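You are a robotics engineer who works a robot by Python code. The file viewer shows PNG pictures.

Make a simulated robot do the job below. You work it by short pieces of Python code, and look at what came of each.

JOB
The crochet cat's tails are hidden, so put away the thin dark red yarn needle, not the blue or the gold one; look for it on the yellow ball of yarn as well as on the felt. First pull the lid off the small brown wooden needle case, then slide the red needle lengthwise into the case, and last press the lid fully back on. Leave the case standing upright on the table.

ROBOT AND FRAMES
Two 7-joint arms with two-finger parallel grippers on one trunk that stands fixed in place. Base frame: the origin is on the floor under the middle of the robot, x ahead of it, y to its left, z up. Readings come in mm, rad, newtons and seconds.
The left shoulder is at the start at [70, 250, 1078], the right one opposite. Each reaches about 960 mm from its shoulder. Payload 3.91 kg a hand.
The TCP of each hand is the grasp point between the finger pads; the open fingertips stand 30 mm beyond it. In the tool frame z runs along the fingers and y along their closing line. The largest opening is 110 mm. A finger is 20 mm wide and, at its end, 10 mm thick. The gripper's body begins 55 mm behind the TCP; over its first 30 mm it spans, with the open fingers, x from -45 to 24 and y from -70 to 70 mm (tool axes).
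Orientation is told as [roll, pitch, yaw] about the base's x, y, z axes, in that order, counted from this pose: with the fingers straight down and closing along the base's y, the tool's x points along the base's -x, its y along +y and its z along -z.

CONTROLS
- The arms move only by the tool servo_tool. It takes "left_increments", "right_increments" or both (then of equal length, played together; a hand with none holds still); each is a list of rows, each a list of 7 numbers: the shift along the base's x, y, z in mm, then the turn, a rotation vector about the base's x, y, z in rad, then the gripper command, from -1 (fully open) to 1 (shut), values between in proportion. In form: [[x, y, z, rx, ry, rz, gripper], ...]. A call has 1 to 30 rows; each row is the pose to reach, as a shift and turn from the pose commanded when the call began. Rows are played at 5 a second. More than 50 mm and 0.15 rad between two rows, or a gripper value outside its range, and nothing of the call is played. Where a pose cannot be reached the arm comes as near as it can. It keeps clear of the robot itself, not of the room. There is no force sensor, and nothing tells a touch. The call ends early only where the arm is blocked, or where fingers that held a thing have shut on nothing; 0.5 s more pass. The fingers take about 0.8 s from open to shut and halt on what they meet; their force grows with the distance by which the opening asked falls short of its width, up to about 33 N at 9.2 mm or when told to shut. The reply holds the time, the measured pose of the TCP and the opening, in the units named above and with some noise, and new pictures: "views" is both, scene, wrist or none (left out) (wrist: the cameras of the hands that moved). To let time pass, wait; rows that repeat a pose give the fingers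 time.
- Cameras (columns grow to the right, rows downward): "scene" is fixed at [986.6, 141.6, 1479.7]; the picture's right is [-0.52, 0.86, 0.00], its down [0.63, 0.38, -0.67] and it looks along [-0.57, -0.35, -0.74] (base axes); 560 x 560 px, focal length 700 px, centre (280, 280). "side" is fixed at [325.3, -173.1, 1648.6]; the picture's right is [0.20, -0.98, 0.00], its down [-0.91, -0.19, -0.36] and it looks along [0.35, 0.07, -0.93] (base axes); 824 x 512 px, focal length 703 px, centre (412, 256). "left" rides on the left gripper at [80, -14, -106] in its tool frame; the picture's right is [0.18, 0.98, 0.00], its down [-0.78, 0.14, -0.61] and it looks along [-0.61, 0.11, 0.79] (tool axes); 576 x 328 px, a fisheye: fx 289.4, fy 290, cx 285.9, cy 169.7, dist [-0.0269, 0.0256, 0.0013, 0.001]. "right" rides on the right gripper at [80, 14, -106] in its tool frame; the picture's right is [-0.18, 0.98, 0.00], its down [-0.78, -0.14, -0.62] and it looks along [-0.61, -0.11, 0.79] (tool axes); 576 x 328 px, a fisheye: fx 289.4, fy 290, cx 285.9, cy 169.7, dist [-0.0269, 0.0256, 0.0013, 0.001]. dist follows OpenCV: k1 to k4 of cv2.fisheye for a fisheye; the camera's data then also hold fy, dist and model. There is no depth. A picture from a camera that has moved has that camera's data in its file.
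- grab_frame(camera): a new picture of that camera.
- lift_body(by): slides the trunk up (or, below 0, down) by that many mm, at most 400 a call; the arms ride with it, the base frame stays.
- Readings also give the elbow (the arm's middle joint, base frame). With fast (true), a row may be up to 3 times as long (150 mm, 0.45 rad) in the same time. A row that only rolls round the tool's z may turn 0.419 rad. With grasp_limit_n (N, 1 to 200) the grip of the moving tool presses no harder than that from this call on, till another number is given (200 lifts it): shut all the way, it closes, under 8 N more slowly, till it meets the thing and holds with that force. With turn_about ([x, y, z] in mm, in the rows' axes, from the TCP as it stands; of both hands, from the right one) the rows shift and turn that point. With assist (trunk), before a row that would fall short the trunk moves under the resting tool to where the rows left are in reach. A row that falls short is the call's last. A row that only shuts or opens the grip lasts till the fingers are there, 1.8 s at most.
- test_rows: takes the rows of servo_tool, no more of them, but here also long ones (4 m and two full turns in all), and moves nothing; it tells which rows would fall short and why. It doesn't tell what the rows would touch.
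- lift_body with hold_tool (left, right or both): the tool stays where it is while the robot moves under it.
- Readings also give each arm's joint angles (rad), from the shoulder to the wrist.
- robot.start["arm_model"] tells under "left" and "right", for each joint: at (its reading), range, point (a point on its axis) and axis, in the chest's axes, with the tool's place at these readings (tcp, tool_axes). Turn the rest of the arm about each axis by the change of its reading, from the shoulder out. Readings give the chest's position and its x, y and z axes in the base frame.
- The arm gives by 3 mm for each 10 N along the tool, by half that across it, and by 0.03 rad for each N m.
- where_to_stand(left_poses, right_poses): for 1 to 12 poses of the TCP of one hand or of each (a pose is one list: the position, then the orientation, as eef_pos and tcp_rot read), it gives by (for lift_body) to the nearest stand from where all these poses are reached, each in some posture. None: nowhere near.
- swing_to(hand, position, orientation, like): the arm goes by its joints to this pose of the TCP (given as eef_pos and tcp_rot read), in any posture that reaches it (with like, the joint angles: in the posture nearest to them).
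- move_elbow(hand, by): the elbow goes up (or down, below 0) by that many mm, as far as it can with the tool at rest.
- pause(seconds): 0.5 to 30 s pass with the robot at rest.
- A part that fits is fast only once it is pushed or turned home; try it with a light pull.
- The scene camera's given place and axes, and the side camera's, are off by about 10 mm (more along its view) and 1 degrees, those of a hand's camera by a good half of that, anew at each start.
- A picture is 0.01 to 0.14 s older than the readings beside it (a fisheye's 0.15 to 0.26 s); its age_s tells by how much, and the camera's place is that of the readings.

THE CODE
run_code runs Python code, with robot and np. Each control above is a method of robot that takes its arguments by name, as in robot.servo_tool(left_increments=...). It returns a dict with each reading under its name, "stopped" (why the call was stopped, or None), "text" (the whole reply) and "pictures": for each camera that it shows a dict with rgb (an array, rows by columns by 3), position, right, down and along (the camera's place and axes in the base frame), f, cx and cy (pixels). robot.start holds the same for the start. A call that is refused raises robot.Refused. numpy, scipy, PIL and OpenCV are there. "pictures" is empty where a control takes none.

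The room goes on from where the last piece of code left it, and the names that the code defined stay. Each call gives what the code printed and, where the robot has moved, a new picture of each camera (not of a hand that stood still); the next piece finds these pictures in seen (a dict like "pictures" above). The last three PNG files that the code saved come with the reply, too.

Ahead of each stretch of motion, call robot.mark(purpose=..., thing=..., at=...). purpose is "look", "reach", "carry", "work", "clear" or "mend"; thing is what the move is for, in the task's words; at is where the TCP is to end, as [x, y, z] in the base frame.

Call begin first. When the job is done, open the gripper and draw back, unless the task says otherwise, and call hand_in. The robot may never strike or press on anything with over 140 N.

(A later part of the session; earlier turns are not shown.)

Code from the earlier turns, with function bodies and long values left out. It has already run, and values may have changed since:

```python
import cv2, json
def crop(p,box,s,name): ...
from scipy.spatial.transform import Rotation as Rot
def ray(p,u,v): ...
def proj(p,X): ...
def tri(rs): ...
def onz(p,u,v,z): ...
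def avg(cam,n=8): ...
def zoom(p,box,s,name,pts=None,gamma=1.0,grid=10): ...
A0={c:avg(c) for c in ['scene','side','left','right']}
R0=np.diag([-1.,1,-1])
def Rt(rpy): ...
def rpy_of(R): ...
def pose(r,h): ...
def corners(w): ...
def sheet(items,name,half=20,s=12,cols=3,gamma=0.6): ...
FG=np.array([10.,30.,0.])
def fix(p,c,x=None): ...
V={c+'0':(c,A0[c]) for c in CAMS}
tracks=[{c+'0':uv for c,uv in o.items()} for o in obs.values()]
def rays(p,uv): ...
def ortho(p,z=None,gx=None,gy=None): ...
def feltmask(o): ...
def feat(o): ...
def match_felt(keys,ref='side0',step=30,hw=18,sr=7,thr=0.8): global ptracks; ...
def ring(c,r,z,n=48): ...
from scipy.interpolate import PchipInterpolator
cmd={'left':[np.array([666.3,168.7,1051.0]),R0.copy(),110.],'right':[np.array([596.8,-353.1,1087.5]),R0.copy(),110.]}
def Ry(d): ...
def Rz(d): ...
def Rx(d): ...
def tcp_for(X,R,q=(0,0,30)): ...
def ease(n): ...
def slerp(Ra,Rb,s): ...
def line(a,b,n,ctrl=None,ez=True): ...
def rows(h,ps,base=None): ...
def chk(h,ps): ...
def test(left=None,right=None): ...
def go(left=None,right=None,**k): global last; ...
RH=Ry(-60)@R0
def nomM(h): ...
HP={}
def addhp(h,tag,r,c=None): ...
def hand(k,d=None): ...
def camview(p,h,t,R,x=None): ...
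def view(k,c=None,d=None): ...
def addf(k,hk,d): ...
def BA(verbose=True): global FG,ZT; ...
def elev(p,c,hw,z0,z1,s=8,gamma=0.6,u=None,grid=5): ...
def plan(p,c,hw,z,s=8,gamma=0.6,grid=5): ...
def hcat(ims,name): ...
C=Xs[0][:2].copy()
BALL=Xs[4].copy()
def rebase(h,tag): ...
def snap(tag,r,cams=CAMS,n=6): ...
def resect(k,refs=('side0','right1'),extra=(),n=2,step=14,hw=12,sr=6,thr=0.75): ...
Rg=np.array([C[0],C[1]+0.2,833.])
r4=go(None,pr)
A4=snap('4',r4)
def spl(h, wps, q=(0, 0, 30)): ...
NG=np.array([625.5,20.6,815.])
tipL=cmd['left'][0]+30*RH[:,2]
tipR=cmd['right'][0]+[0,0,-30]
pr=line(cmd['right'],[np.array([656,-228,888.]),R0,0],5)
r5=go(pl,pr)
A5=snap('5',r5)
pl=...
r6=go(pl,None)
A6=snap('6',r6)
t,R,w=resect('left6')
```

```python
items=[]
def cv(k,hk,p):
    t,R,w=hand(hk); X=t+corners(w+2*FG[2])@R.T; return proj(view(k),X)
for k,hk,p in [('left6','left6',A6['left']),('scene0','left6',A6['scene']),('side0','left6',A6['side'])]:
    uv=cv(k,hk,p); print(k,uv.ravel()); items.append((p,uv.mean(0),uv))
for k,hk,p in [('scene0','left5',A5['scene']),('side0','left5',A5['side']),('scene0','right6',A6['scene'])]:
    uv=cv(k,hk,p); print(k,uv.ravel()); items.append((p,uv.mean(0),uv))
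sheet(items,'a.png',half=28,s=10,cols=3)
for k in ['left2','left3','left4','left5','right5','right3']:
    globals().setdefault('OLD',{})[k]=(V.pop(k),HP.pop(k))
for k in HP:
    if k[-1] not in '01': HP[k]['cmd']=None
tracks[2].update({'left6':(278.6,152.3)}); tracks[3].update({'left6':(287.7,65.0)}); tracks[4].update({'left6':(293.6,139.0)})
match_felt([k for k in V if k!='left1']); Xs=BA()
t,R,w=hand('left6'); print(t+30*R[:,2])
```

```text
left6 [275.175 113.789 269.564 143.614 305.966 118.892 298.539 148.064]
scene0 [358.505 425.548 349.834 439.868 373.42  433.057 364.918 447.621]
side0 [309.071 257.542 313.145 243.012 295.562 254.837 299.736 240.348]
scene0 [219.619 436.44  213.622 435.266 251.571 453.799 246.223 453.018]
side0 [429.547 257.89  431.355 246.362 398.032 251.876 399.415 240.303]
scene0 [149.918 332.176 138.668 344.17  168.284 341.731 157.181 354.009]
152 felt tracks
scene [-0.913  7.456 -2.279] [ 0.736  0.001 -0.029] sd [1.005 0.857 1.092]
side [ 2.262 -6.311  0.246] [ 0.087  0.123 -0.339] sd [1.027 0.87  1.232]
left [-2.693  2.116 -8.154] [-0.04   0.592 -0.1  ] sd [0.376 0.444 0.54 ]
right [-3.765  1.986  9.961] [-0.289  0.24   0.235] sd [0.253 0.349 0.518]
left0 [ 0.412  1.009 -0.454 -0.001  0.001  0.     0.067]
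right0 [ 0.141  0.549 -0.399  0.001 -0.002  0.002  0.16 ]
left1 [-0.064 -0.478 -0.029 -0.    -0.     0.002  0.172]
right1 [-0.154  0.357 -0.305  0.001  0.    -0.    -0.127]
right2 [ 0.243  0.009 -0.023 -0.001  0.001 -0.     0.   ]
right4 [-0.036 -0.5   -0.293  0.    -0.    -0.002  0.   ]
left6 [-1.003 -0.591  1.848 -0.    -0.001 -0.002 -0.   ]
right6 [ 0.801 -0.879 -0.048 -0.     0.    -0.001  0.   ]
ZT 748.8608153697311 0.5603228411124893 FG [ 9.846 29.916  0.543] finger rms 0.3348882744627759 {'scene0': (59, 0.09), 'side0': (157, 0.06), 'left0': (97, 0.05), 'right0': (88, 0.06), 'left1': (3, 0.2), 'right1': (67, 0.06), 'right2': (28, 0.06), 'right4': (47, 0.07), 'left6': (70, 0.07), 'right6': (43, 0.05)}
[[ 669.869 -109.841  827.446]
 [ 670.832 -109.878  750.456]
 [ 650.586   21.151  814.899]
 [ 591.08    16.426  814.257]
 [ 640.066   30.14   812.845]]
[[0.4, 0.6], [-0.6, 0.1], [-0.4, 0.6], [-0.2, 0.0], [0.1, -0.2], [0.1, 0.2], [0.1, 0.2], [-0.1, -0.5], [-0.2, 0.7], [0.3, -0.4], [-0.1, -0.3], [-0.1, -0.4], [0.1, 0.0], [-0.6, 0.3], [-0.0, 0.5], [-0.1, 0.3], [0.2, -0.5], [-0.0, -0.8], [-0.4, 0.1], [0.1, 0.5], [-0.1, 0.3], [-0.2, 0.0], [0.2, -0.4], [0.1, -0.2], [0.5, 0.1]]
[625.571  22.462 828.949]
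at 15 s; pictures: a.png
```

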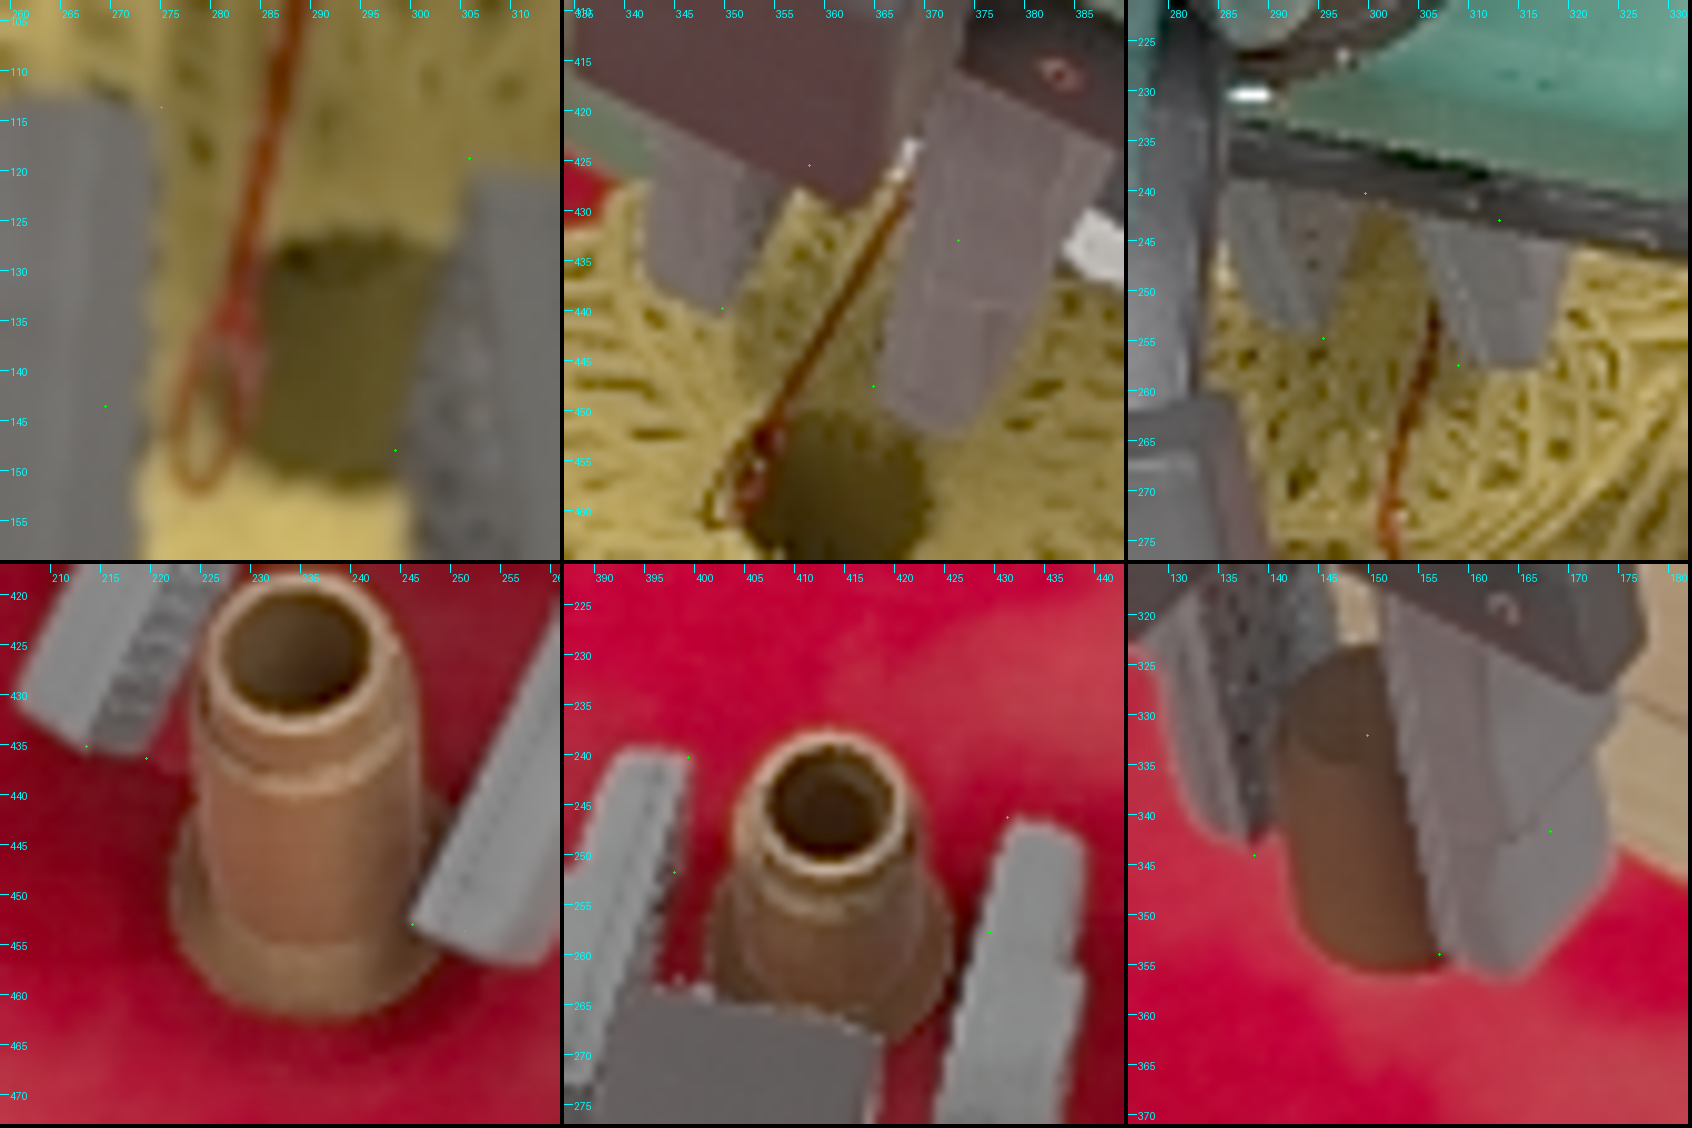

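```python
c0=cmd['left'][0].copy(); Rn=Ry(0.3)@R0
pl=line(cmd['left'],[c0+[0,-1.3,-16.8],Rn,16.],4)
robot.mark(purpose='reach',thing='dark red yarn needle',at=pl[-1][0].tolist())
r7=go(pl,None)
A7=snap('7',r7,('left','scene','side')); t,R,w=resect('left7')
NG=np.array([625.5,21.1,814.6])
print('tip',t+30*R[:,2],'needle in tool',R.T@(NG-t))
hcat([plan(view('left7'),(620,20),40,814.6,s=9)],'a.png')
```

```text
t 16.2 stopped None
left [625.8  18.7 841.7] err [ 0.3 -0.6  1.5] [ 0.008 -0.004 -0.002] w 16.4 q [1.56, 0.298, -1.669, 1.461, -1.574, 1.477, -1.977] elbow [457.4, 346.4, 1075.4]
right [ 653.7 -223.6  886. ] err [-2.3  4.4 -2. ] [-0.009 -0.004  0.001] w 24.9 q [1.604, 0.688, -1.616, 1.545, -1.557, 1.55, -2.285] elbow [392.6, -486.8, 1089.1]
left7 311 pts, med 0.15 tcp [626.255  20.528 842.194] rpy [ 0.003 -0.004  0.   ] d [ 0.455  1.828  0.494 -0.005 -0.005  0.002]
tip [626.387  20.615 812.194] needle in tool [ 0.877  0.492 27.592]
at 16 s; pictures: scene, left, side, a.png
```

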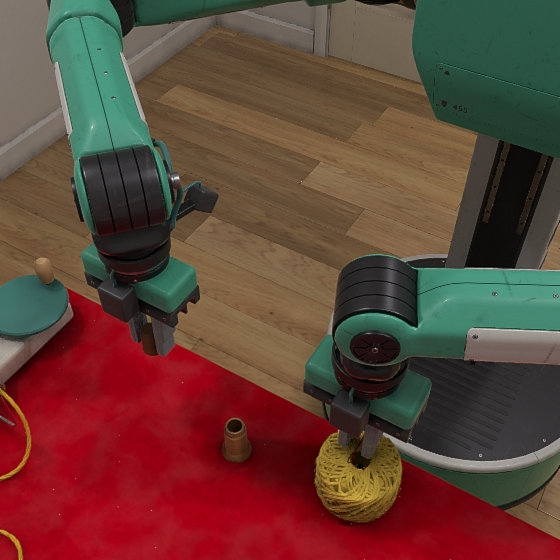

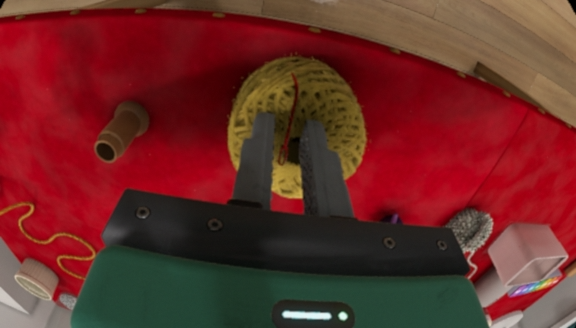

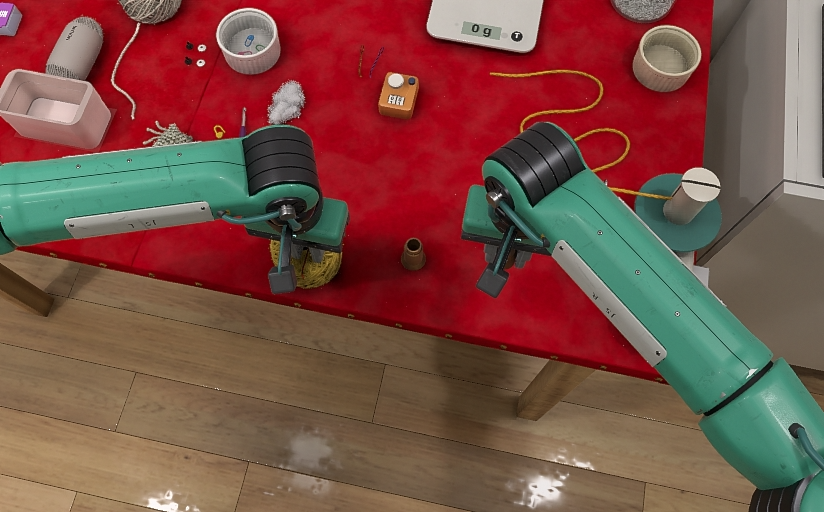

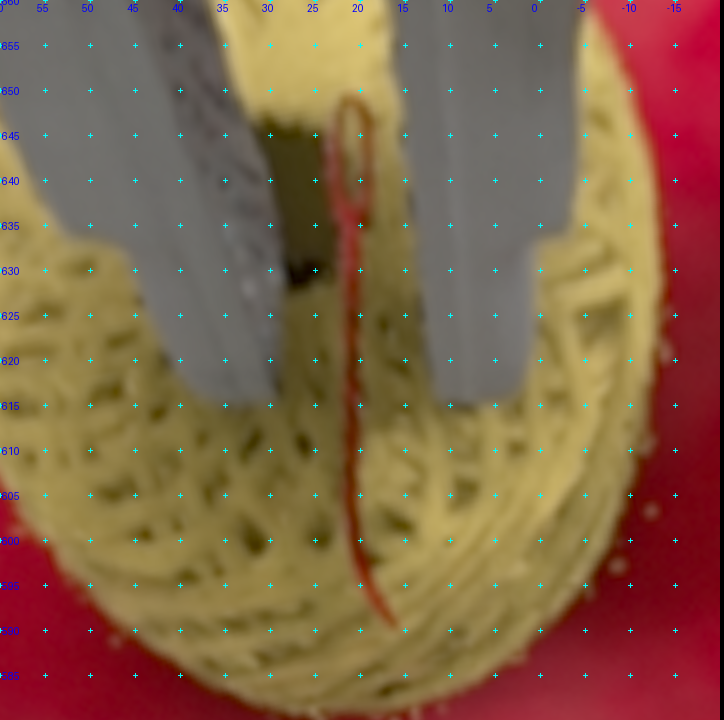

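```python
def shift(a,b,box):
    A=a['rgbf'][box[1]:box[3],box[0]:box[2],1].astype(np.float32);B=b['rgbf'][box[1]:box[3],box[0]:box[2],1].astype(np.float32)
    cc,W=cv2.findTransformECC(A,B,np.eye(2,3,dtype=np.float32),cv2.MOTION_TRANSLATION,(3,100,1e-6),None,3); return W[:,2],round(cc,3)
for nm,a in (('6',A6),('7',A7)):
    print(nm,shift(A0['scene'],a['scene'],(325,475,395,515)),shift(A0['side'],a['side'],(305,268,332,284)))
for c in ('scene0','side0'):
    p=view(c); X=np.array([650,30,800.]); print(c,[proj(p,X+e)-proj(p,X) for e in np.eye(3)])
sheet([(A6['scene'],(358,450),None),(A7['scene'],(358,450),None),(A7['left'],(288,120),None)],'a.png',half=50,s=6)
```

```text
6 (array([0.102, 0.1  ], dtype=float32), 0.956) (array([ 0.166, -0.043], dtype=float32), 0.925)
7 (array([-0.08 ,  1.104], dtype=float32), 0.923) (array([ 1.769, -0.282], dtype=float32), 0.658)
scene0 [array([-0.432,  0.749]), array([0.851, 0.452]), array([ 0.075, -0.457])]
side0 [array([ 0.198, -0.69 ]), array([-0.74 , -0.146]), array([-0.104, -0.294])]
at 16 s; pictures: a.png
```

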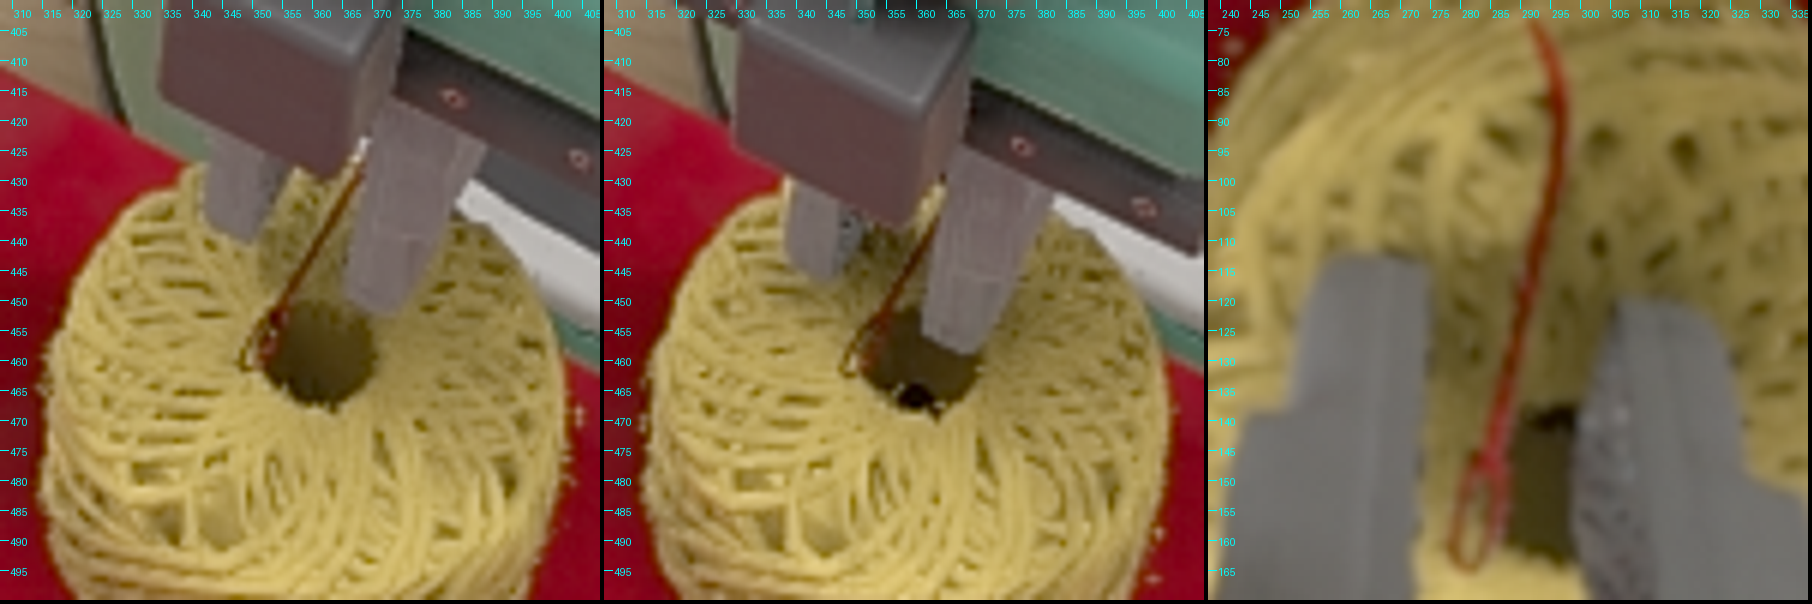

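```python
c1=cmd['left'][0].copy()
robot.mark(purpose='reach',thing='dark red yarn needle',at=c1.tolist())
r8=go([[c1,Rn,0]],None,grasp_limit_n=7)
A8=snap('8',r8,('left','scene'))
sheet([(A8['scene'],(358,450),None),(A8['left'],(288,120),None)],'a.png',half=55,s=6,cols=2)
```

```text
t 17.1 stopped None
left [628.   19.7 841.1] err [2.5 0.4 0.9] [ 0.004 -0.003 -0.003] w 1.4 q [1.559, 0.302, -1.667, 1.461, -1.574, 1.473, -1.981] elbow [456.8, 351.0, 1068.6]
right [ 653.7 -223.5  886.1] err [-2.3  4.5 -1.9] [-0.009 -0.004  0.001] w 24.9 q [1.606, 0.688, -1.616, 1.545, -1.555, 1.55, -2.285] elbow [392.6, -486.8, 1089.1]
at 17 s; pictures: scene, left, side, a.png
```

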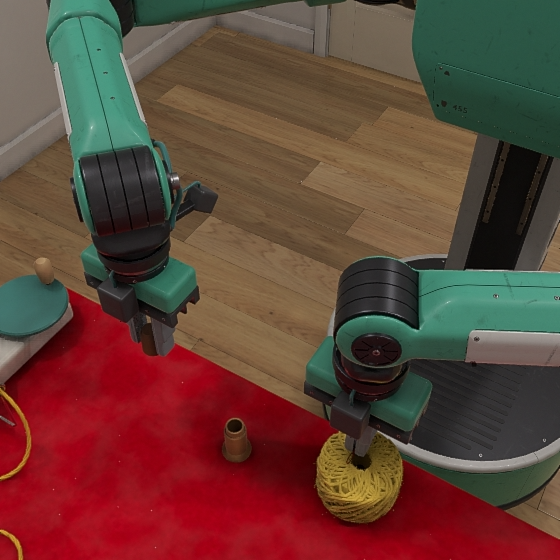

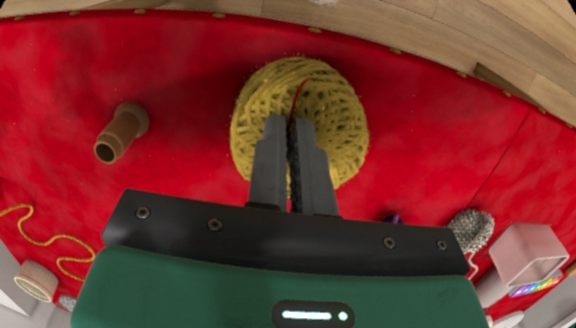

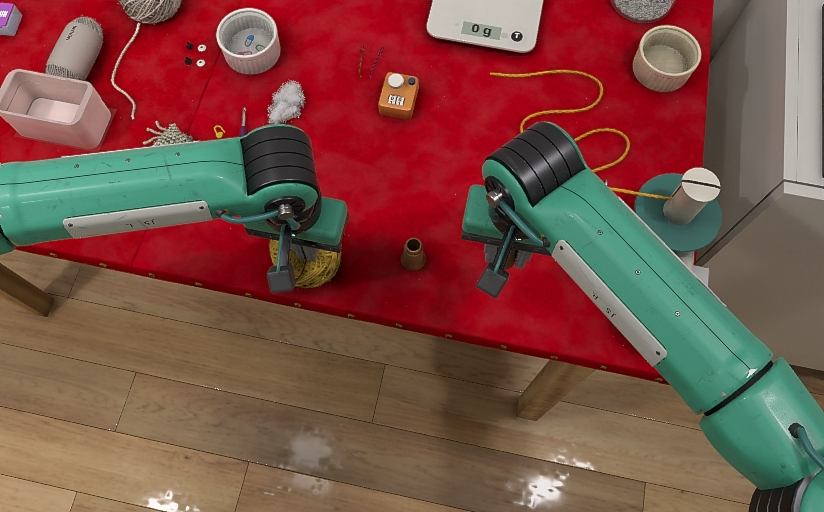

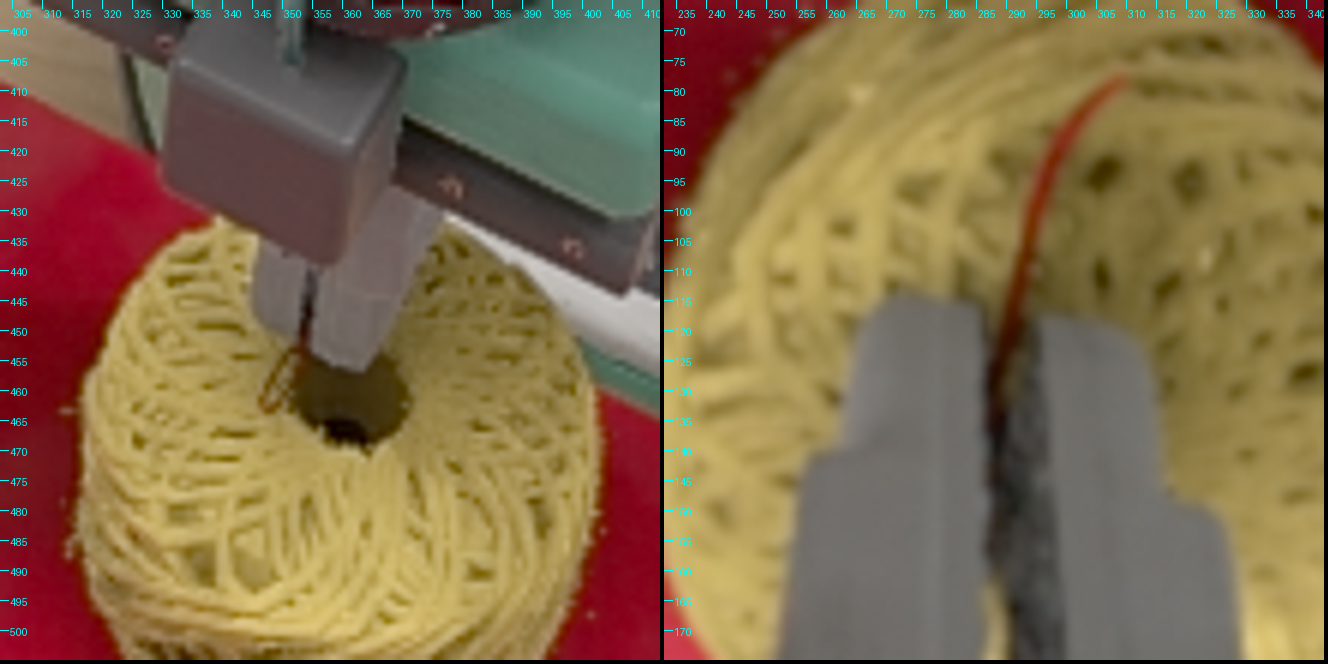

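```python
pl=[[c1+[0,0,z],Rn,0] for z in (3,8,16,25,30)]
robot.mark(purpose='carry',thing='dark red yarn needle',at=pl[-1][0].tolist())
r9=go(pl,None)
A9=snap('9',r9); t,R,w=resect('left9'); resect('right9')
sheet([(A9['scene'],(358,440),None),(A9['left'],(288,120),None),(A9['side'],(305,255),None)],'a.png',half=50,s=6,cols=3)
hcat([plan(dict(view(k),rgbf=A9[k[:-1]]['rgbf']),(670,-110),20,801,s=10) for k in ['scene0','side0','left9','right9']],'b.png')
```

```text
t 18.4 stopped None
left [624.5  19.6 870.7] err [-1.   0.3  0.5] [ 0.004 -0.001 -0.001] w 1.4 q [1.595, 0.307, -1.642, 1.478, -1.545, 1.511, -1.974] elbow [455.9, 350.6, 1085.8]
right [ 653.7 -223.5  886.2] err [-2.3  4.5 -1.8] [-0.009 -0.004  0.001] w 24.9 q [1.606, 0.688, -1.616, 1.545, -1.555, 1.55, -2.285] elbow [392.6, -486.8, 1089.1]
left9 350 pts, med 0.16 tcp [625.793  20.372 865.519] rpy [ 0.006  0.003 -0.001] d [ 1.293  0.772 -5.181  0.001 -0.001 -0.   ]
right9 252 pts, med 0.11 tcp [ 654.533 -224.378  886.265] rpy [-0.009 -0.003 -0.001] d [ 0.833 -0.878  0.065  0.     0.001 -0.002]
at 18 s; pictures: scene, left, side, a.png, b.png
```

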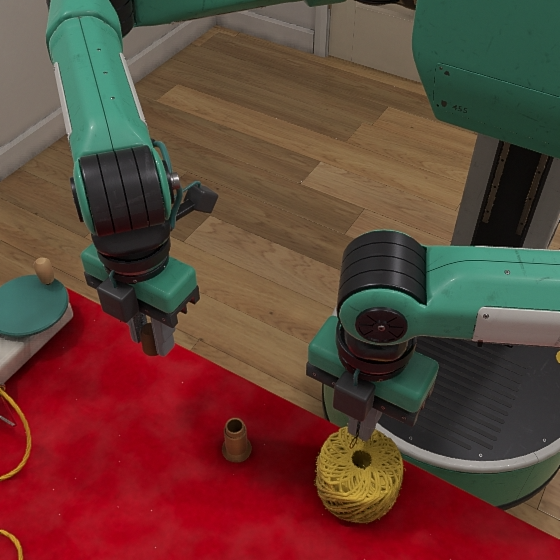

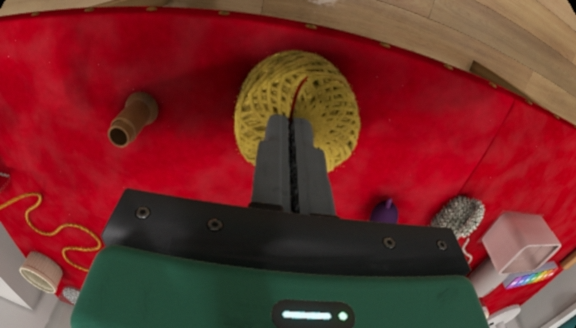

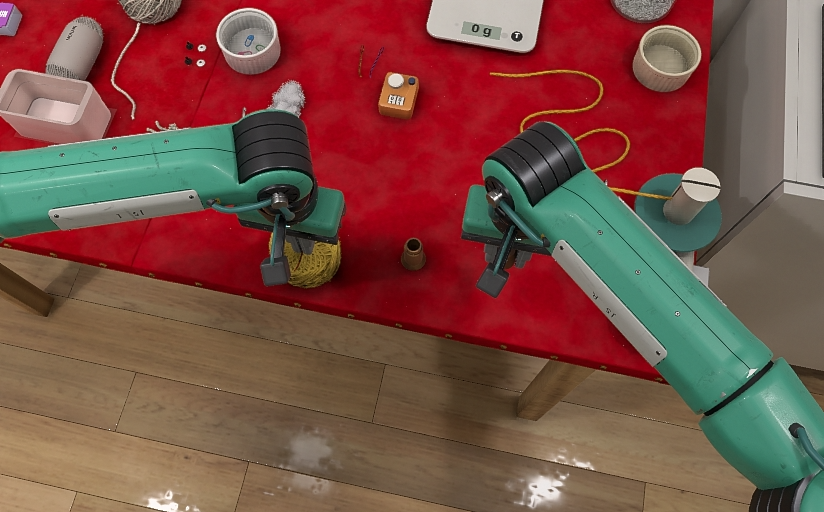

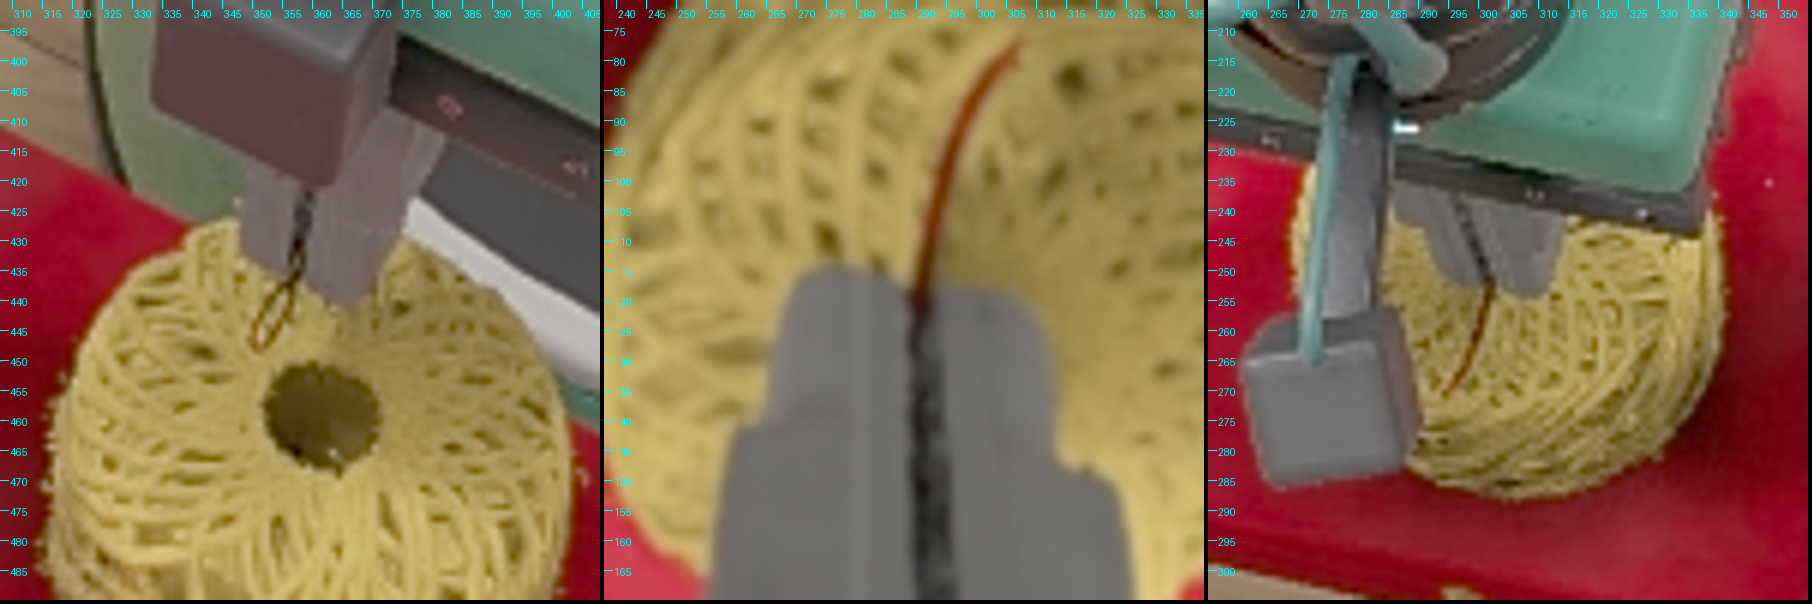

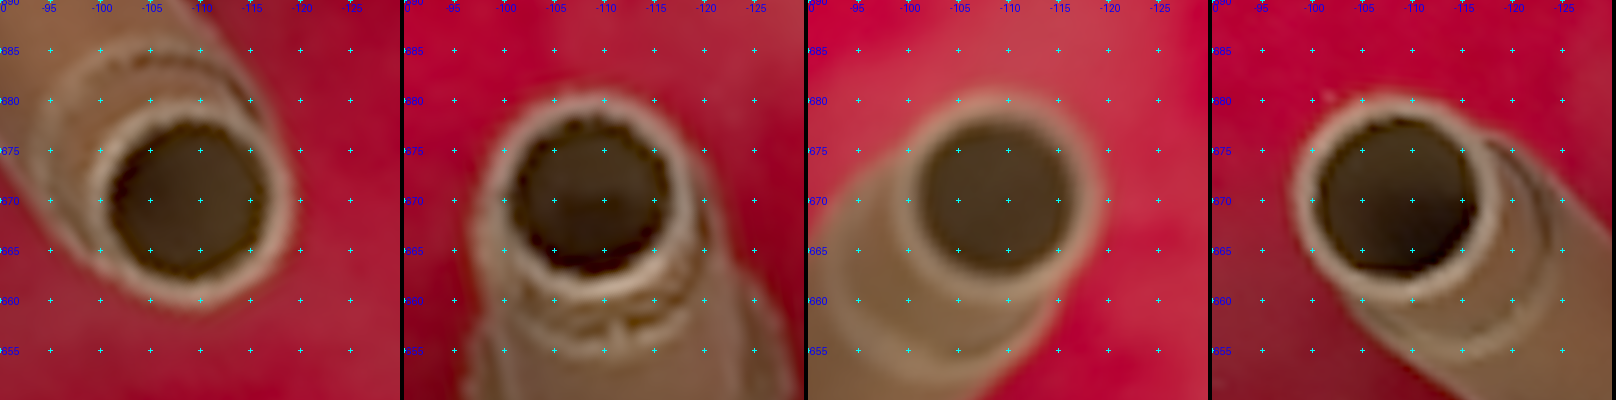

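```python
A9b=snap('9b',r9); t,R,w=resect('left9b')
MO=np.array([670.3,-108.6,801.3])
def intool(h,p): return camview(p,h,np.zeros(3),np.eye(3))
pt=intool('left',A9b['left'])
for uv in [(306,76.5),(294.5,95),(289.3,118)]: print(onz(pt,*uv,29.0))
QN=np.array([35.,2.,29.3])
def carry(pitch,yaw,n=17):
    RI=Rz(yaw)@Ry(pitch)@R0
    q0=cmd['left'][0]+cmd['left'][1]@QN
    return RI,spl('left',[(2,q0+[3,-3,6],slerp(Rn,RI,0.08),0),(8,[632,-52,856],slerp(Rn,RI,0.55),0),(13,MO+[-3,4,36],slerp(Rn,RI,0.94),0),(15,MO+[0,0,18],RI,0),(17,MO+[0,0,9],RI,0)],q=QN)
for pitch,yaw in [(-85,0),(-85,-25)]:
    RI,pl=carry(pitch,yaw)
    test(pl+[[tcp_for(MO+[0,0,-21],RI,QN),RI,0]])
sheet([(A9b['scene'],(358,440),None),(A9b['left'],(288,120),None)],'a.png',half=50,s=6,cols=2)
```

```text
left9b 350 pts, med 0.16 tcp [625.799  20.38  865.527] rpy [ 0.005  0.003 -0.001] d [ 1.299  0.78  -5.173  0.001 -0.001 -0.   ]
[35.074  3.148 29.   ]
[23.546 -0.599 29.   ]
[ 9.318 -0.66  29.   ]
left max step (np.float64(30.0), 0.134)
every row is in reach
left max step (np.float64(30.0), 0.138)
left hand would fall short: row 11, 12, 13, 14, 15, 16, 17, 18 (row 11: joint 5 at its end (1 is at the shoulder); short by 4.0 mm and 0.035 rad; another posture of the arm reaches the last pose; with assist the robot looks for a place from which the rows are in reach)
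at 18 s; pictures: scene, side, a.png
```

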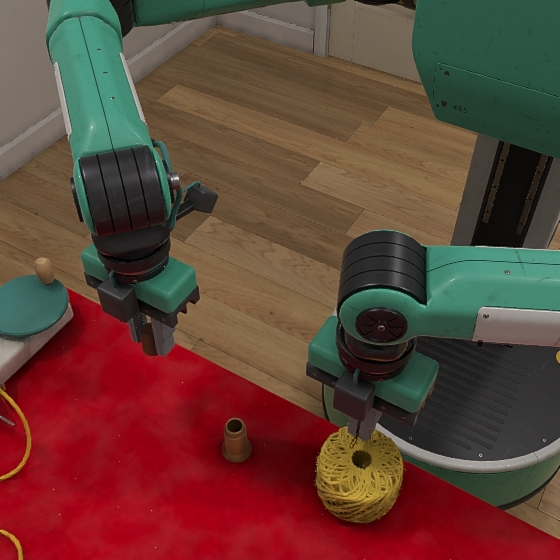

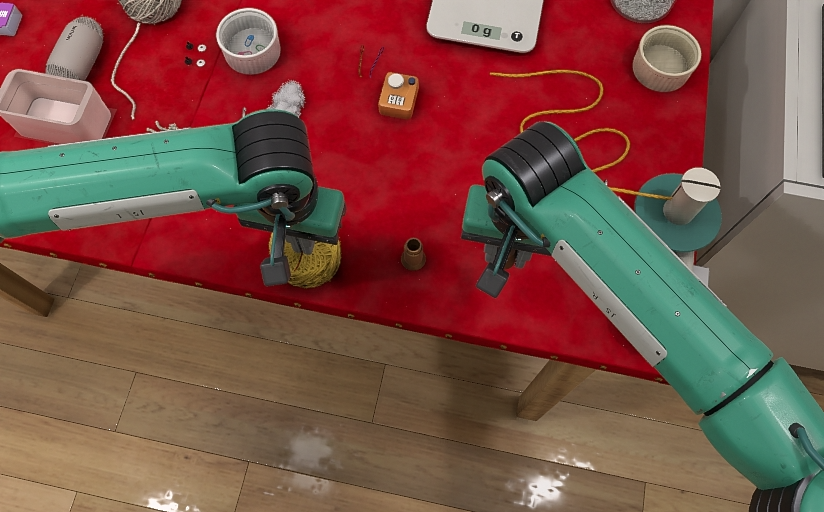

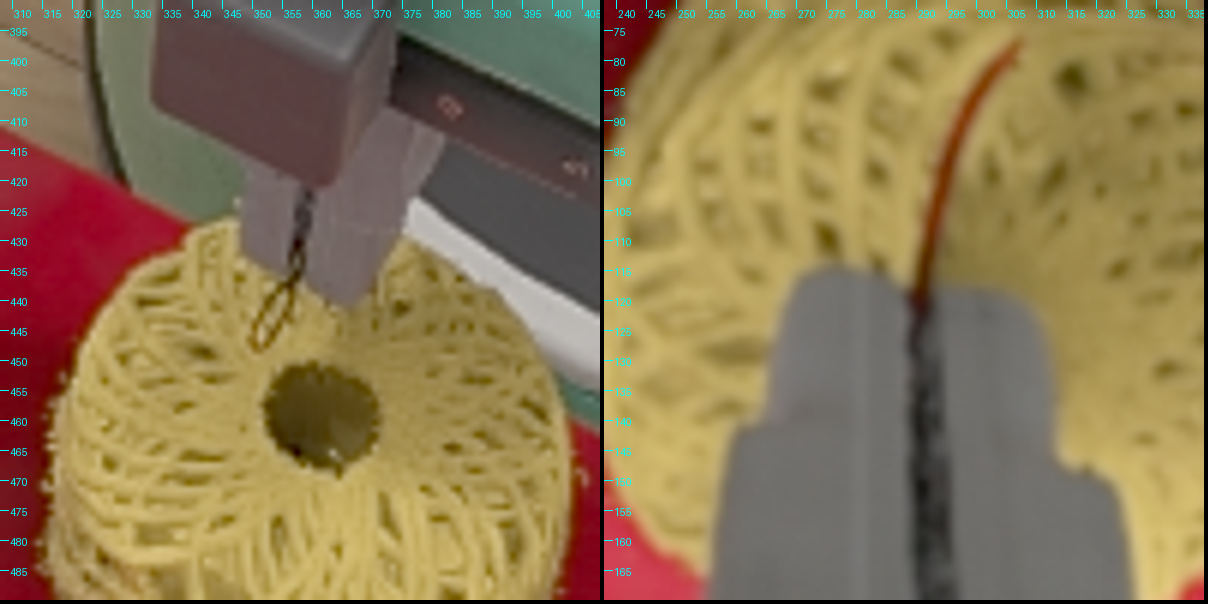

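```python
QN=np.array([35.,1.5,29.3])
RI=Ry(-83)@R0
q0=cmd['left'][0]+cmd['left'][1]@QN
ax=RI[:,0]
AIM=MO+[1,0,0]
pl=spl('left',[(2,q0+[3,-3,6],slerp(Rn,RI,0.08),0),(8,[632,-55,852],slerp(Rn,RI,0.58),0),(12,AIM+[-2,5,34],slerp(Rn,RI,0.92),0),(14,AIM-16*ax,RI,0),(15,AIM-10*ax,RI,0),(16,AIM-8*ax,RI,0)],q=QN)
def boxpts(x,y,z): return np.array([[a,b,c] for a in np.linspace(*x,4) for b in np.linspace(*y,6) for c in np.linspace(*z,5)])
HANDP=np.vstack([boxpts((-10,10),(-17,17),(-55,30)),boxpts((-28,28),(-65,65),(-110,-55)),boxpts((-45,-24),(-20,20),(-100,-55)),boxpts((60,110),(-38,10),(-145,-90)),boxpts((-45,45),(-50,50),(-235,-110))])
def clear(ps):
    for t,R,w in ps:
        X=t+HANDP@R.T
        db=np.hypot(np.maximum(np.linalg.norm(X[:,:2]-BALL[:2],axis=1)-46,0),np.maximum(X[:,2]-814,0)).min()
        dt=np.hypot(np.maximum(576-X[:,0],0),np.maximum(X[:,2]-750,0)).min()
        tr=cmd['right'][0]; XR=tr+(HANDP*[1,-1,1])@cmd['right'][1].T
        print(t+R@QN,'ball %.0f table %.0f right %.0f'%(db,dt,np.linalg.norm(X[:,None]-XR[None],axis=2).min()))
clear(pl+[[tcp_for(AIM+21*ax,RI,QN),RI,0]]); test(pl)
```

```text
[591.362  19.891 844.614] ball 31 table 95 right 116
[593.347  17.8   847.084] ball 35 table 99 right 114
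[596.67   12.453 848.436] ball 39 table 103 right 109
[601.9     2.222 849.623] ball 43 table 107 right 99
[608.542 -11.265 850.609] ball 47 table 111 right 85
[616.102 -26.383 851.358] ball 50 table 114 right 70
[624.086 -41.503 851.833] ball 55 table 118 right 56
[632. -55. 852.] ball 61 table 120 right 45
[641.597 -68.699 850.508] ball 69 table 121 right 35
[652.987 -83.439 846.63 ] ball 78 table 104 right 26
[663.208 -96.109 841.262] ball 72 table 78 right 28
[ 669.3 -103.6  835.3] ball 63 table 57 right 38
[ 672.035 -107.066  826.507] ball 54 table 40 right 50
[ 673.25  -108.6    817.181] ball 49 table 31 right 57
[ 672.519 -108.6    811.225] ball 47 table 31 right 61
[ 672.275 -108.6    809.24 ] ball 46 table 31 right 61
[ 668.741 -108.6    780.457] ball 45 table 31 right 64
left max step (np.float64(16.4), 0.139)
every row is in reach
at 18 s; pictures: scene, side
```

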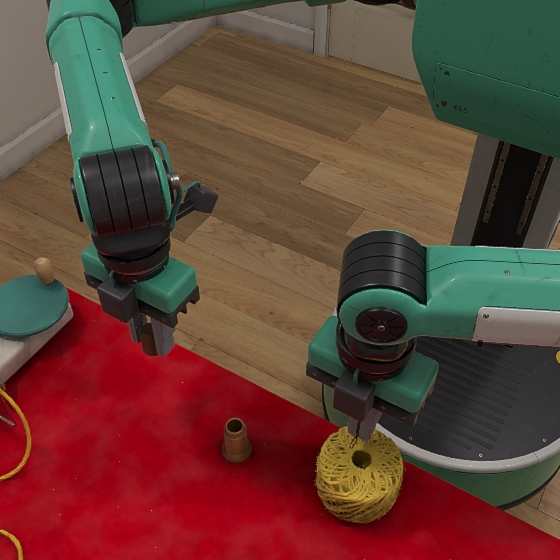

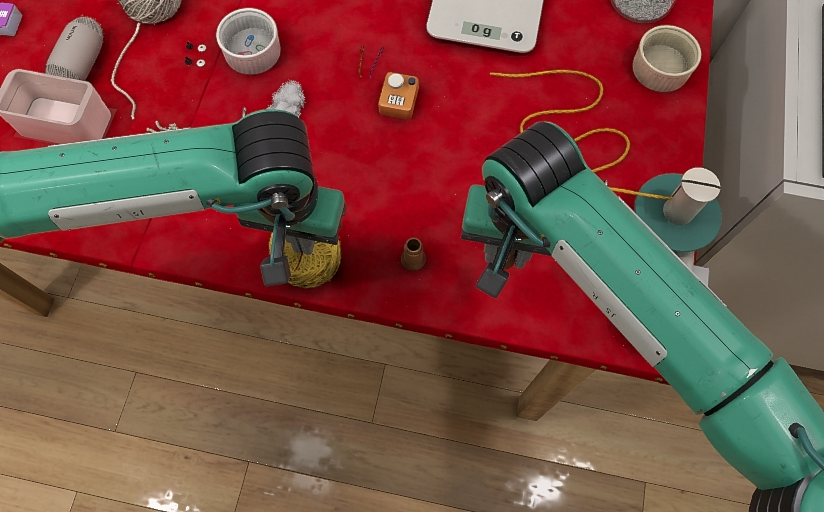

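```python
pl=spl('left',[(2,q0+[3,-3,5],slerp(Rn,RI,0.08),0),(8,[630,-45,848],slerp(Rn,RI,0.59),0),(12,AIM+[-4,10,31],slerp(Rn,RI,0.93),0),(14,AIM-16*ax+[0,1,0],RI,0),(15,AIM-10*ax,RI,0),(16,AIM-8*ax,RI,0)],q=QN)
print(chk('left',pl))
robot.mark(purpose='carry',thing='dark red yarn needle',at=pl[-1][0].tolist())
r10=go(pl,None)
A10=snap('10',r10); resect('right10')
t,R,w=hand('left10'); NT=np.array([[35,3.5,29.3],[23.5,0,29],[10,0,29],[-24,0,29]]); X=t+NT@R.T; print(X)
def vw(k,A): return dict(view(k),rgbf=A[V[k][0]]['rgbf'],rgb=A[V[k][0]]['rgb'])
sheet([(vw(k,A10),proj(view(k),MO+[0,0,20]),proj(view(k),np.vstack([X,MO]))) for k in ['scene0','side0','left10','right10']],'a.png',half=45,s=7,cols=2)
```

```text
(np.float64(17.1), 0.141)
t 21.9 stopped None
left [ 647.6 -107.9  847.3] err [ 0.141  2.2   -0.25 ] [-0.003 -0.001  0.001] w 1.4 q [1.691, -0.152, -2.265, 1.606, -2.864, 1.567, -0.85] elbow [458.5, 174.7, 1114.6]
right [ 653.7 -223.6  885.9] err [-2.3  4.4 -2.1] [-0.009 -0.004  0.001] w 24.9 q [1.604, 0.686, -1.618, 1.545, -1.557, 1.55, -2.283] elbow [392.6, -486.8, 1089.1]
right10 212 pts, med 0.11 tcp [ 654.545 -224.369  886.495] rpy [-0.009 -0.003 -0.001] d [ 0.845 -0.769  0.595 -0.     0.001 -0.002]
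[[ 672.467 -104.495  809.014]
 [ 673.558 -107.956  820.478]
 [ 675.184 -107.911  833.88 ]
 [ 679.28  -107.796  867.632]]
at 22 s; pictures: scene, left, side, a.png
```

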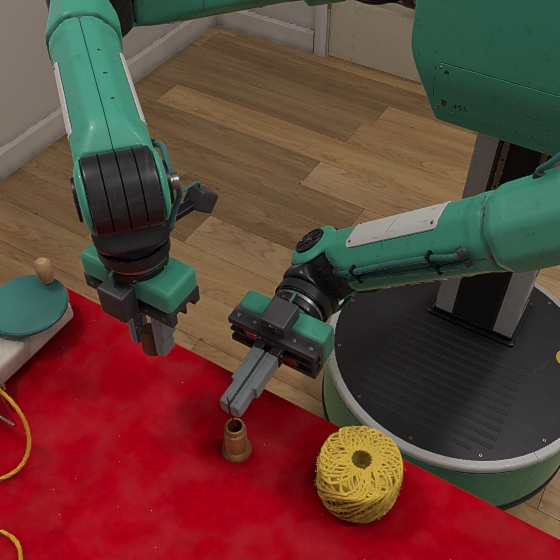

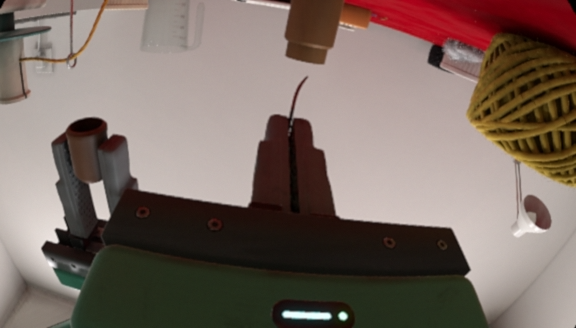

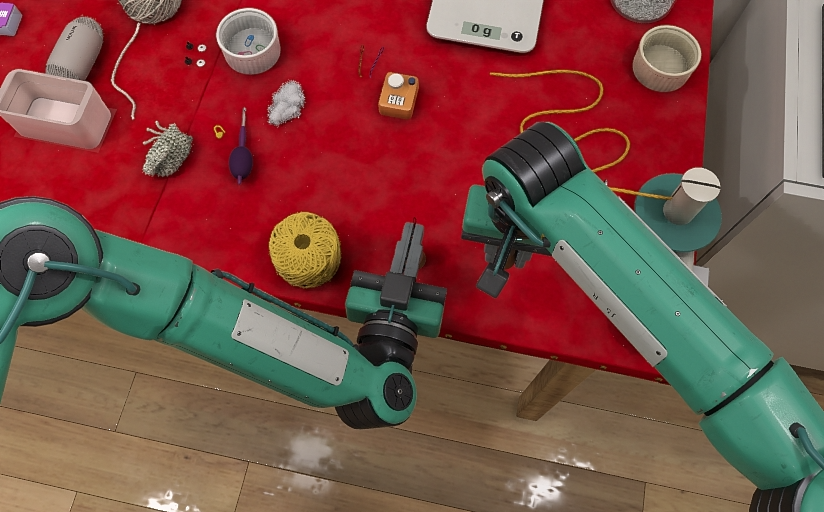

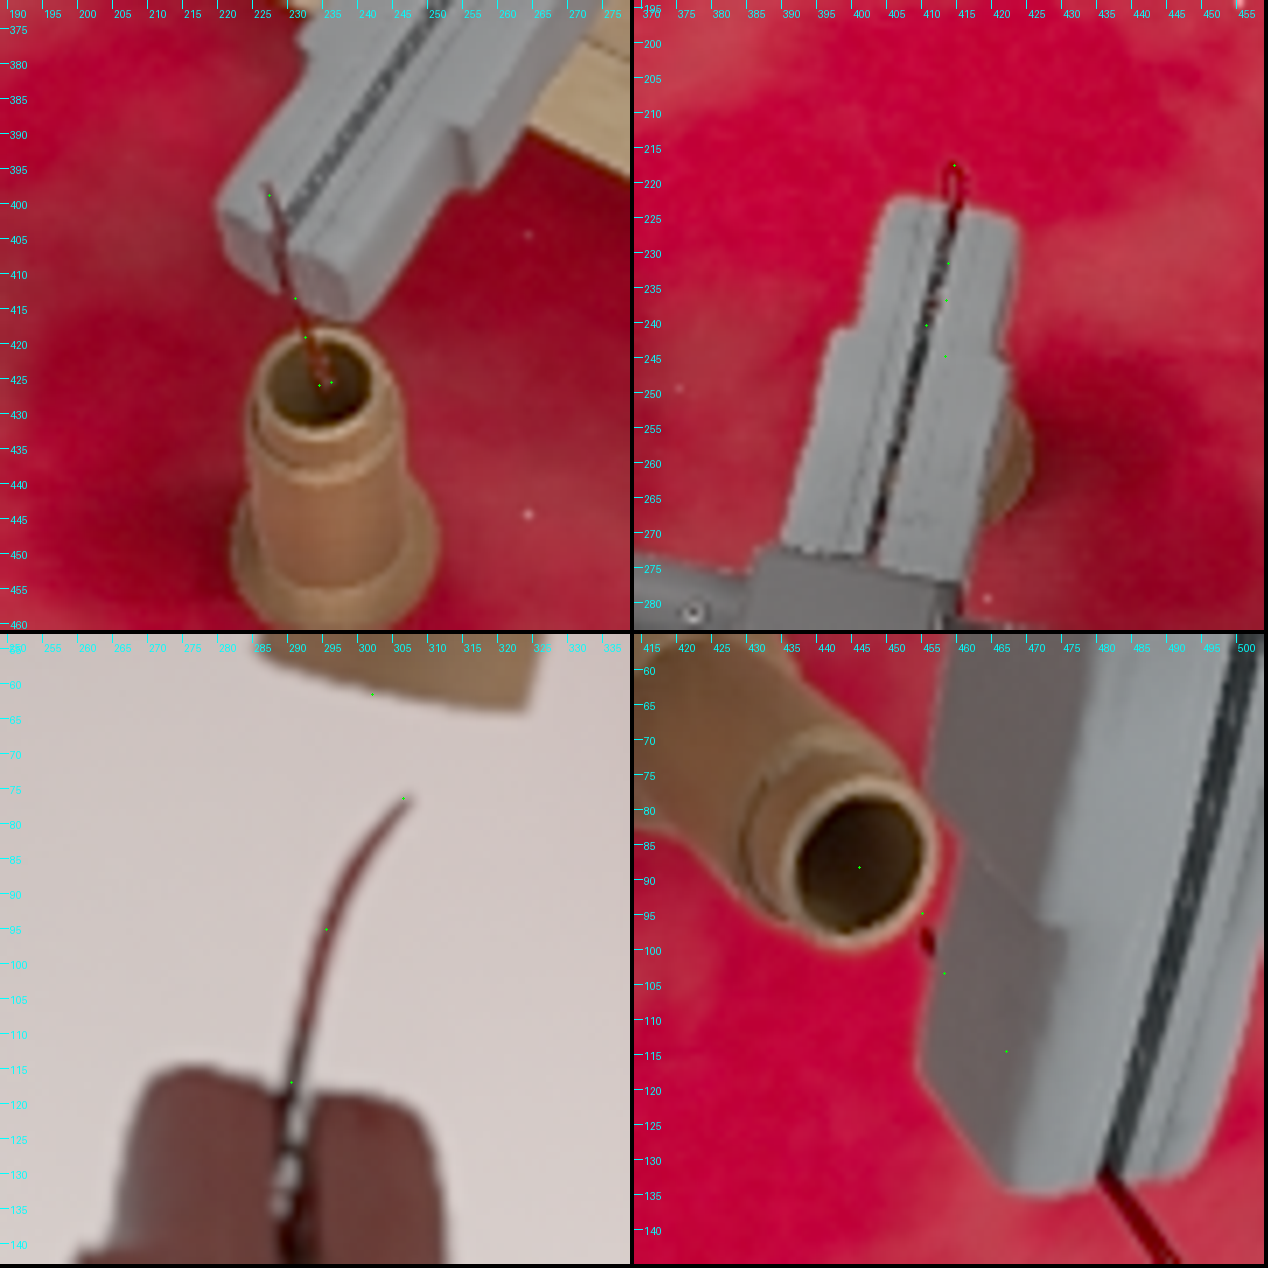

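```python
print(tri([ray(view('scene0'),235.3,426.5),ray(view('left10'),307.3,76.3),ray(view('right10'),455,97.2)]))
print(tri([ray(view('scene0'),234.4,425.9),ray(view('right10'),446.2,87.8)]))
c2=cmd['left'][0].copy(); off=np.array([-1.8,-1.2,0])
pl=[[c2+off*f+ax*s,RI,0] for f,s in ((0.7,2),(1,6),(1,12),(1,19),(1,25),(1,28.5),(1,29.5))]
test(pl)
hcat([elev(view('left10'),MO,25,780,850,s=10,u=np.array([0,-1.])),plan(view('left10'),(656,-225),22,848,s=14,gamma=0.45)],'a.png')
zoom(A10['left'],(40,100,140,200),8,'b.png',gamma=0.45)
```

```text
(array([ 674.229, -104.404,  809.236]), array([0.373, 0.499, 0.168]))
(array([ 670.028, -108.868,  801.273]), array([0.26, 0.26]))
left max step (np.float64(7.0), 0.0)
every row is in reach
at 22 s; pictures: scene, side, a.png, b.png
```

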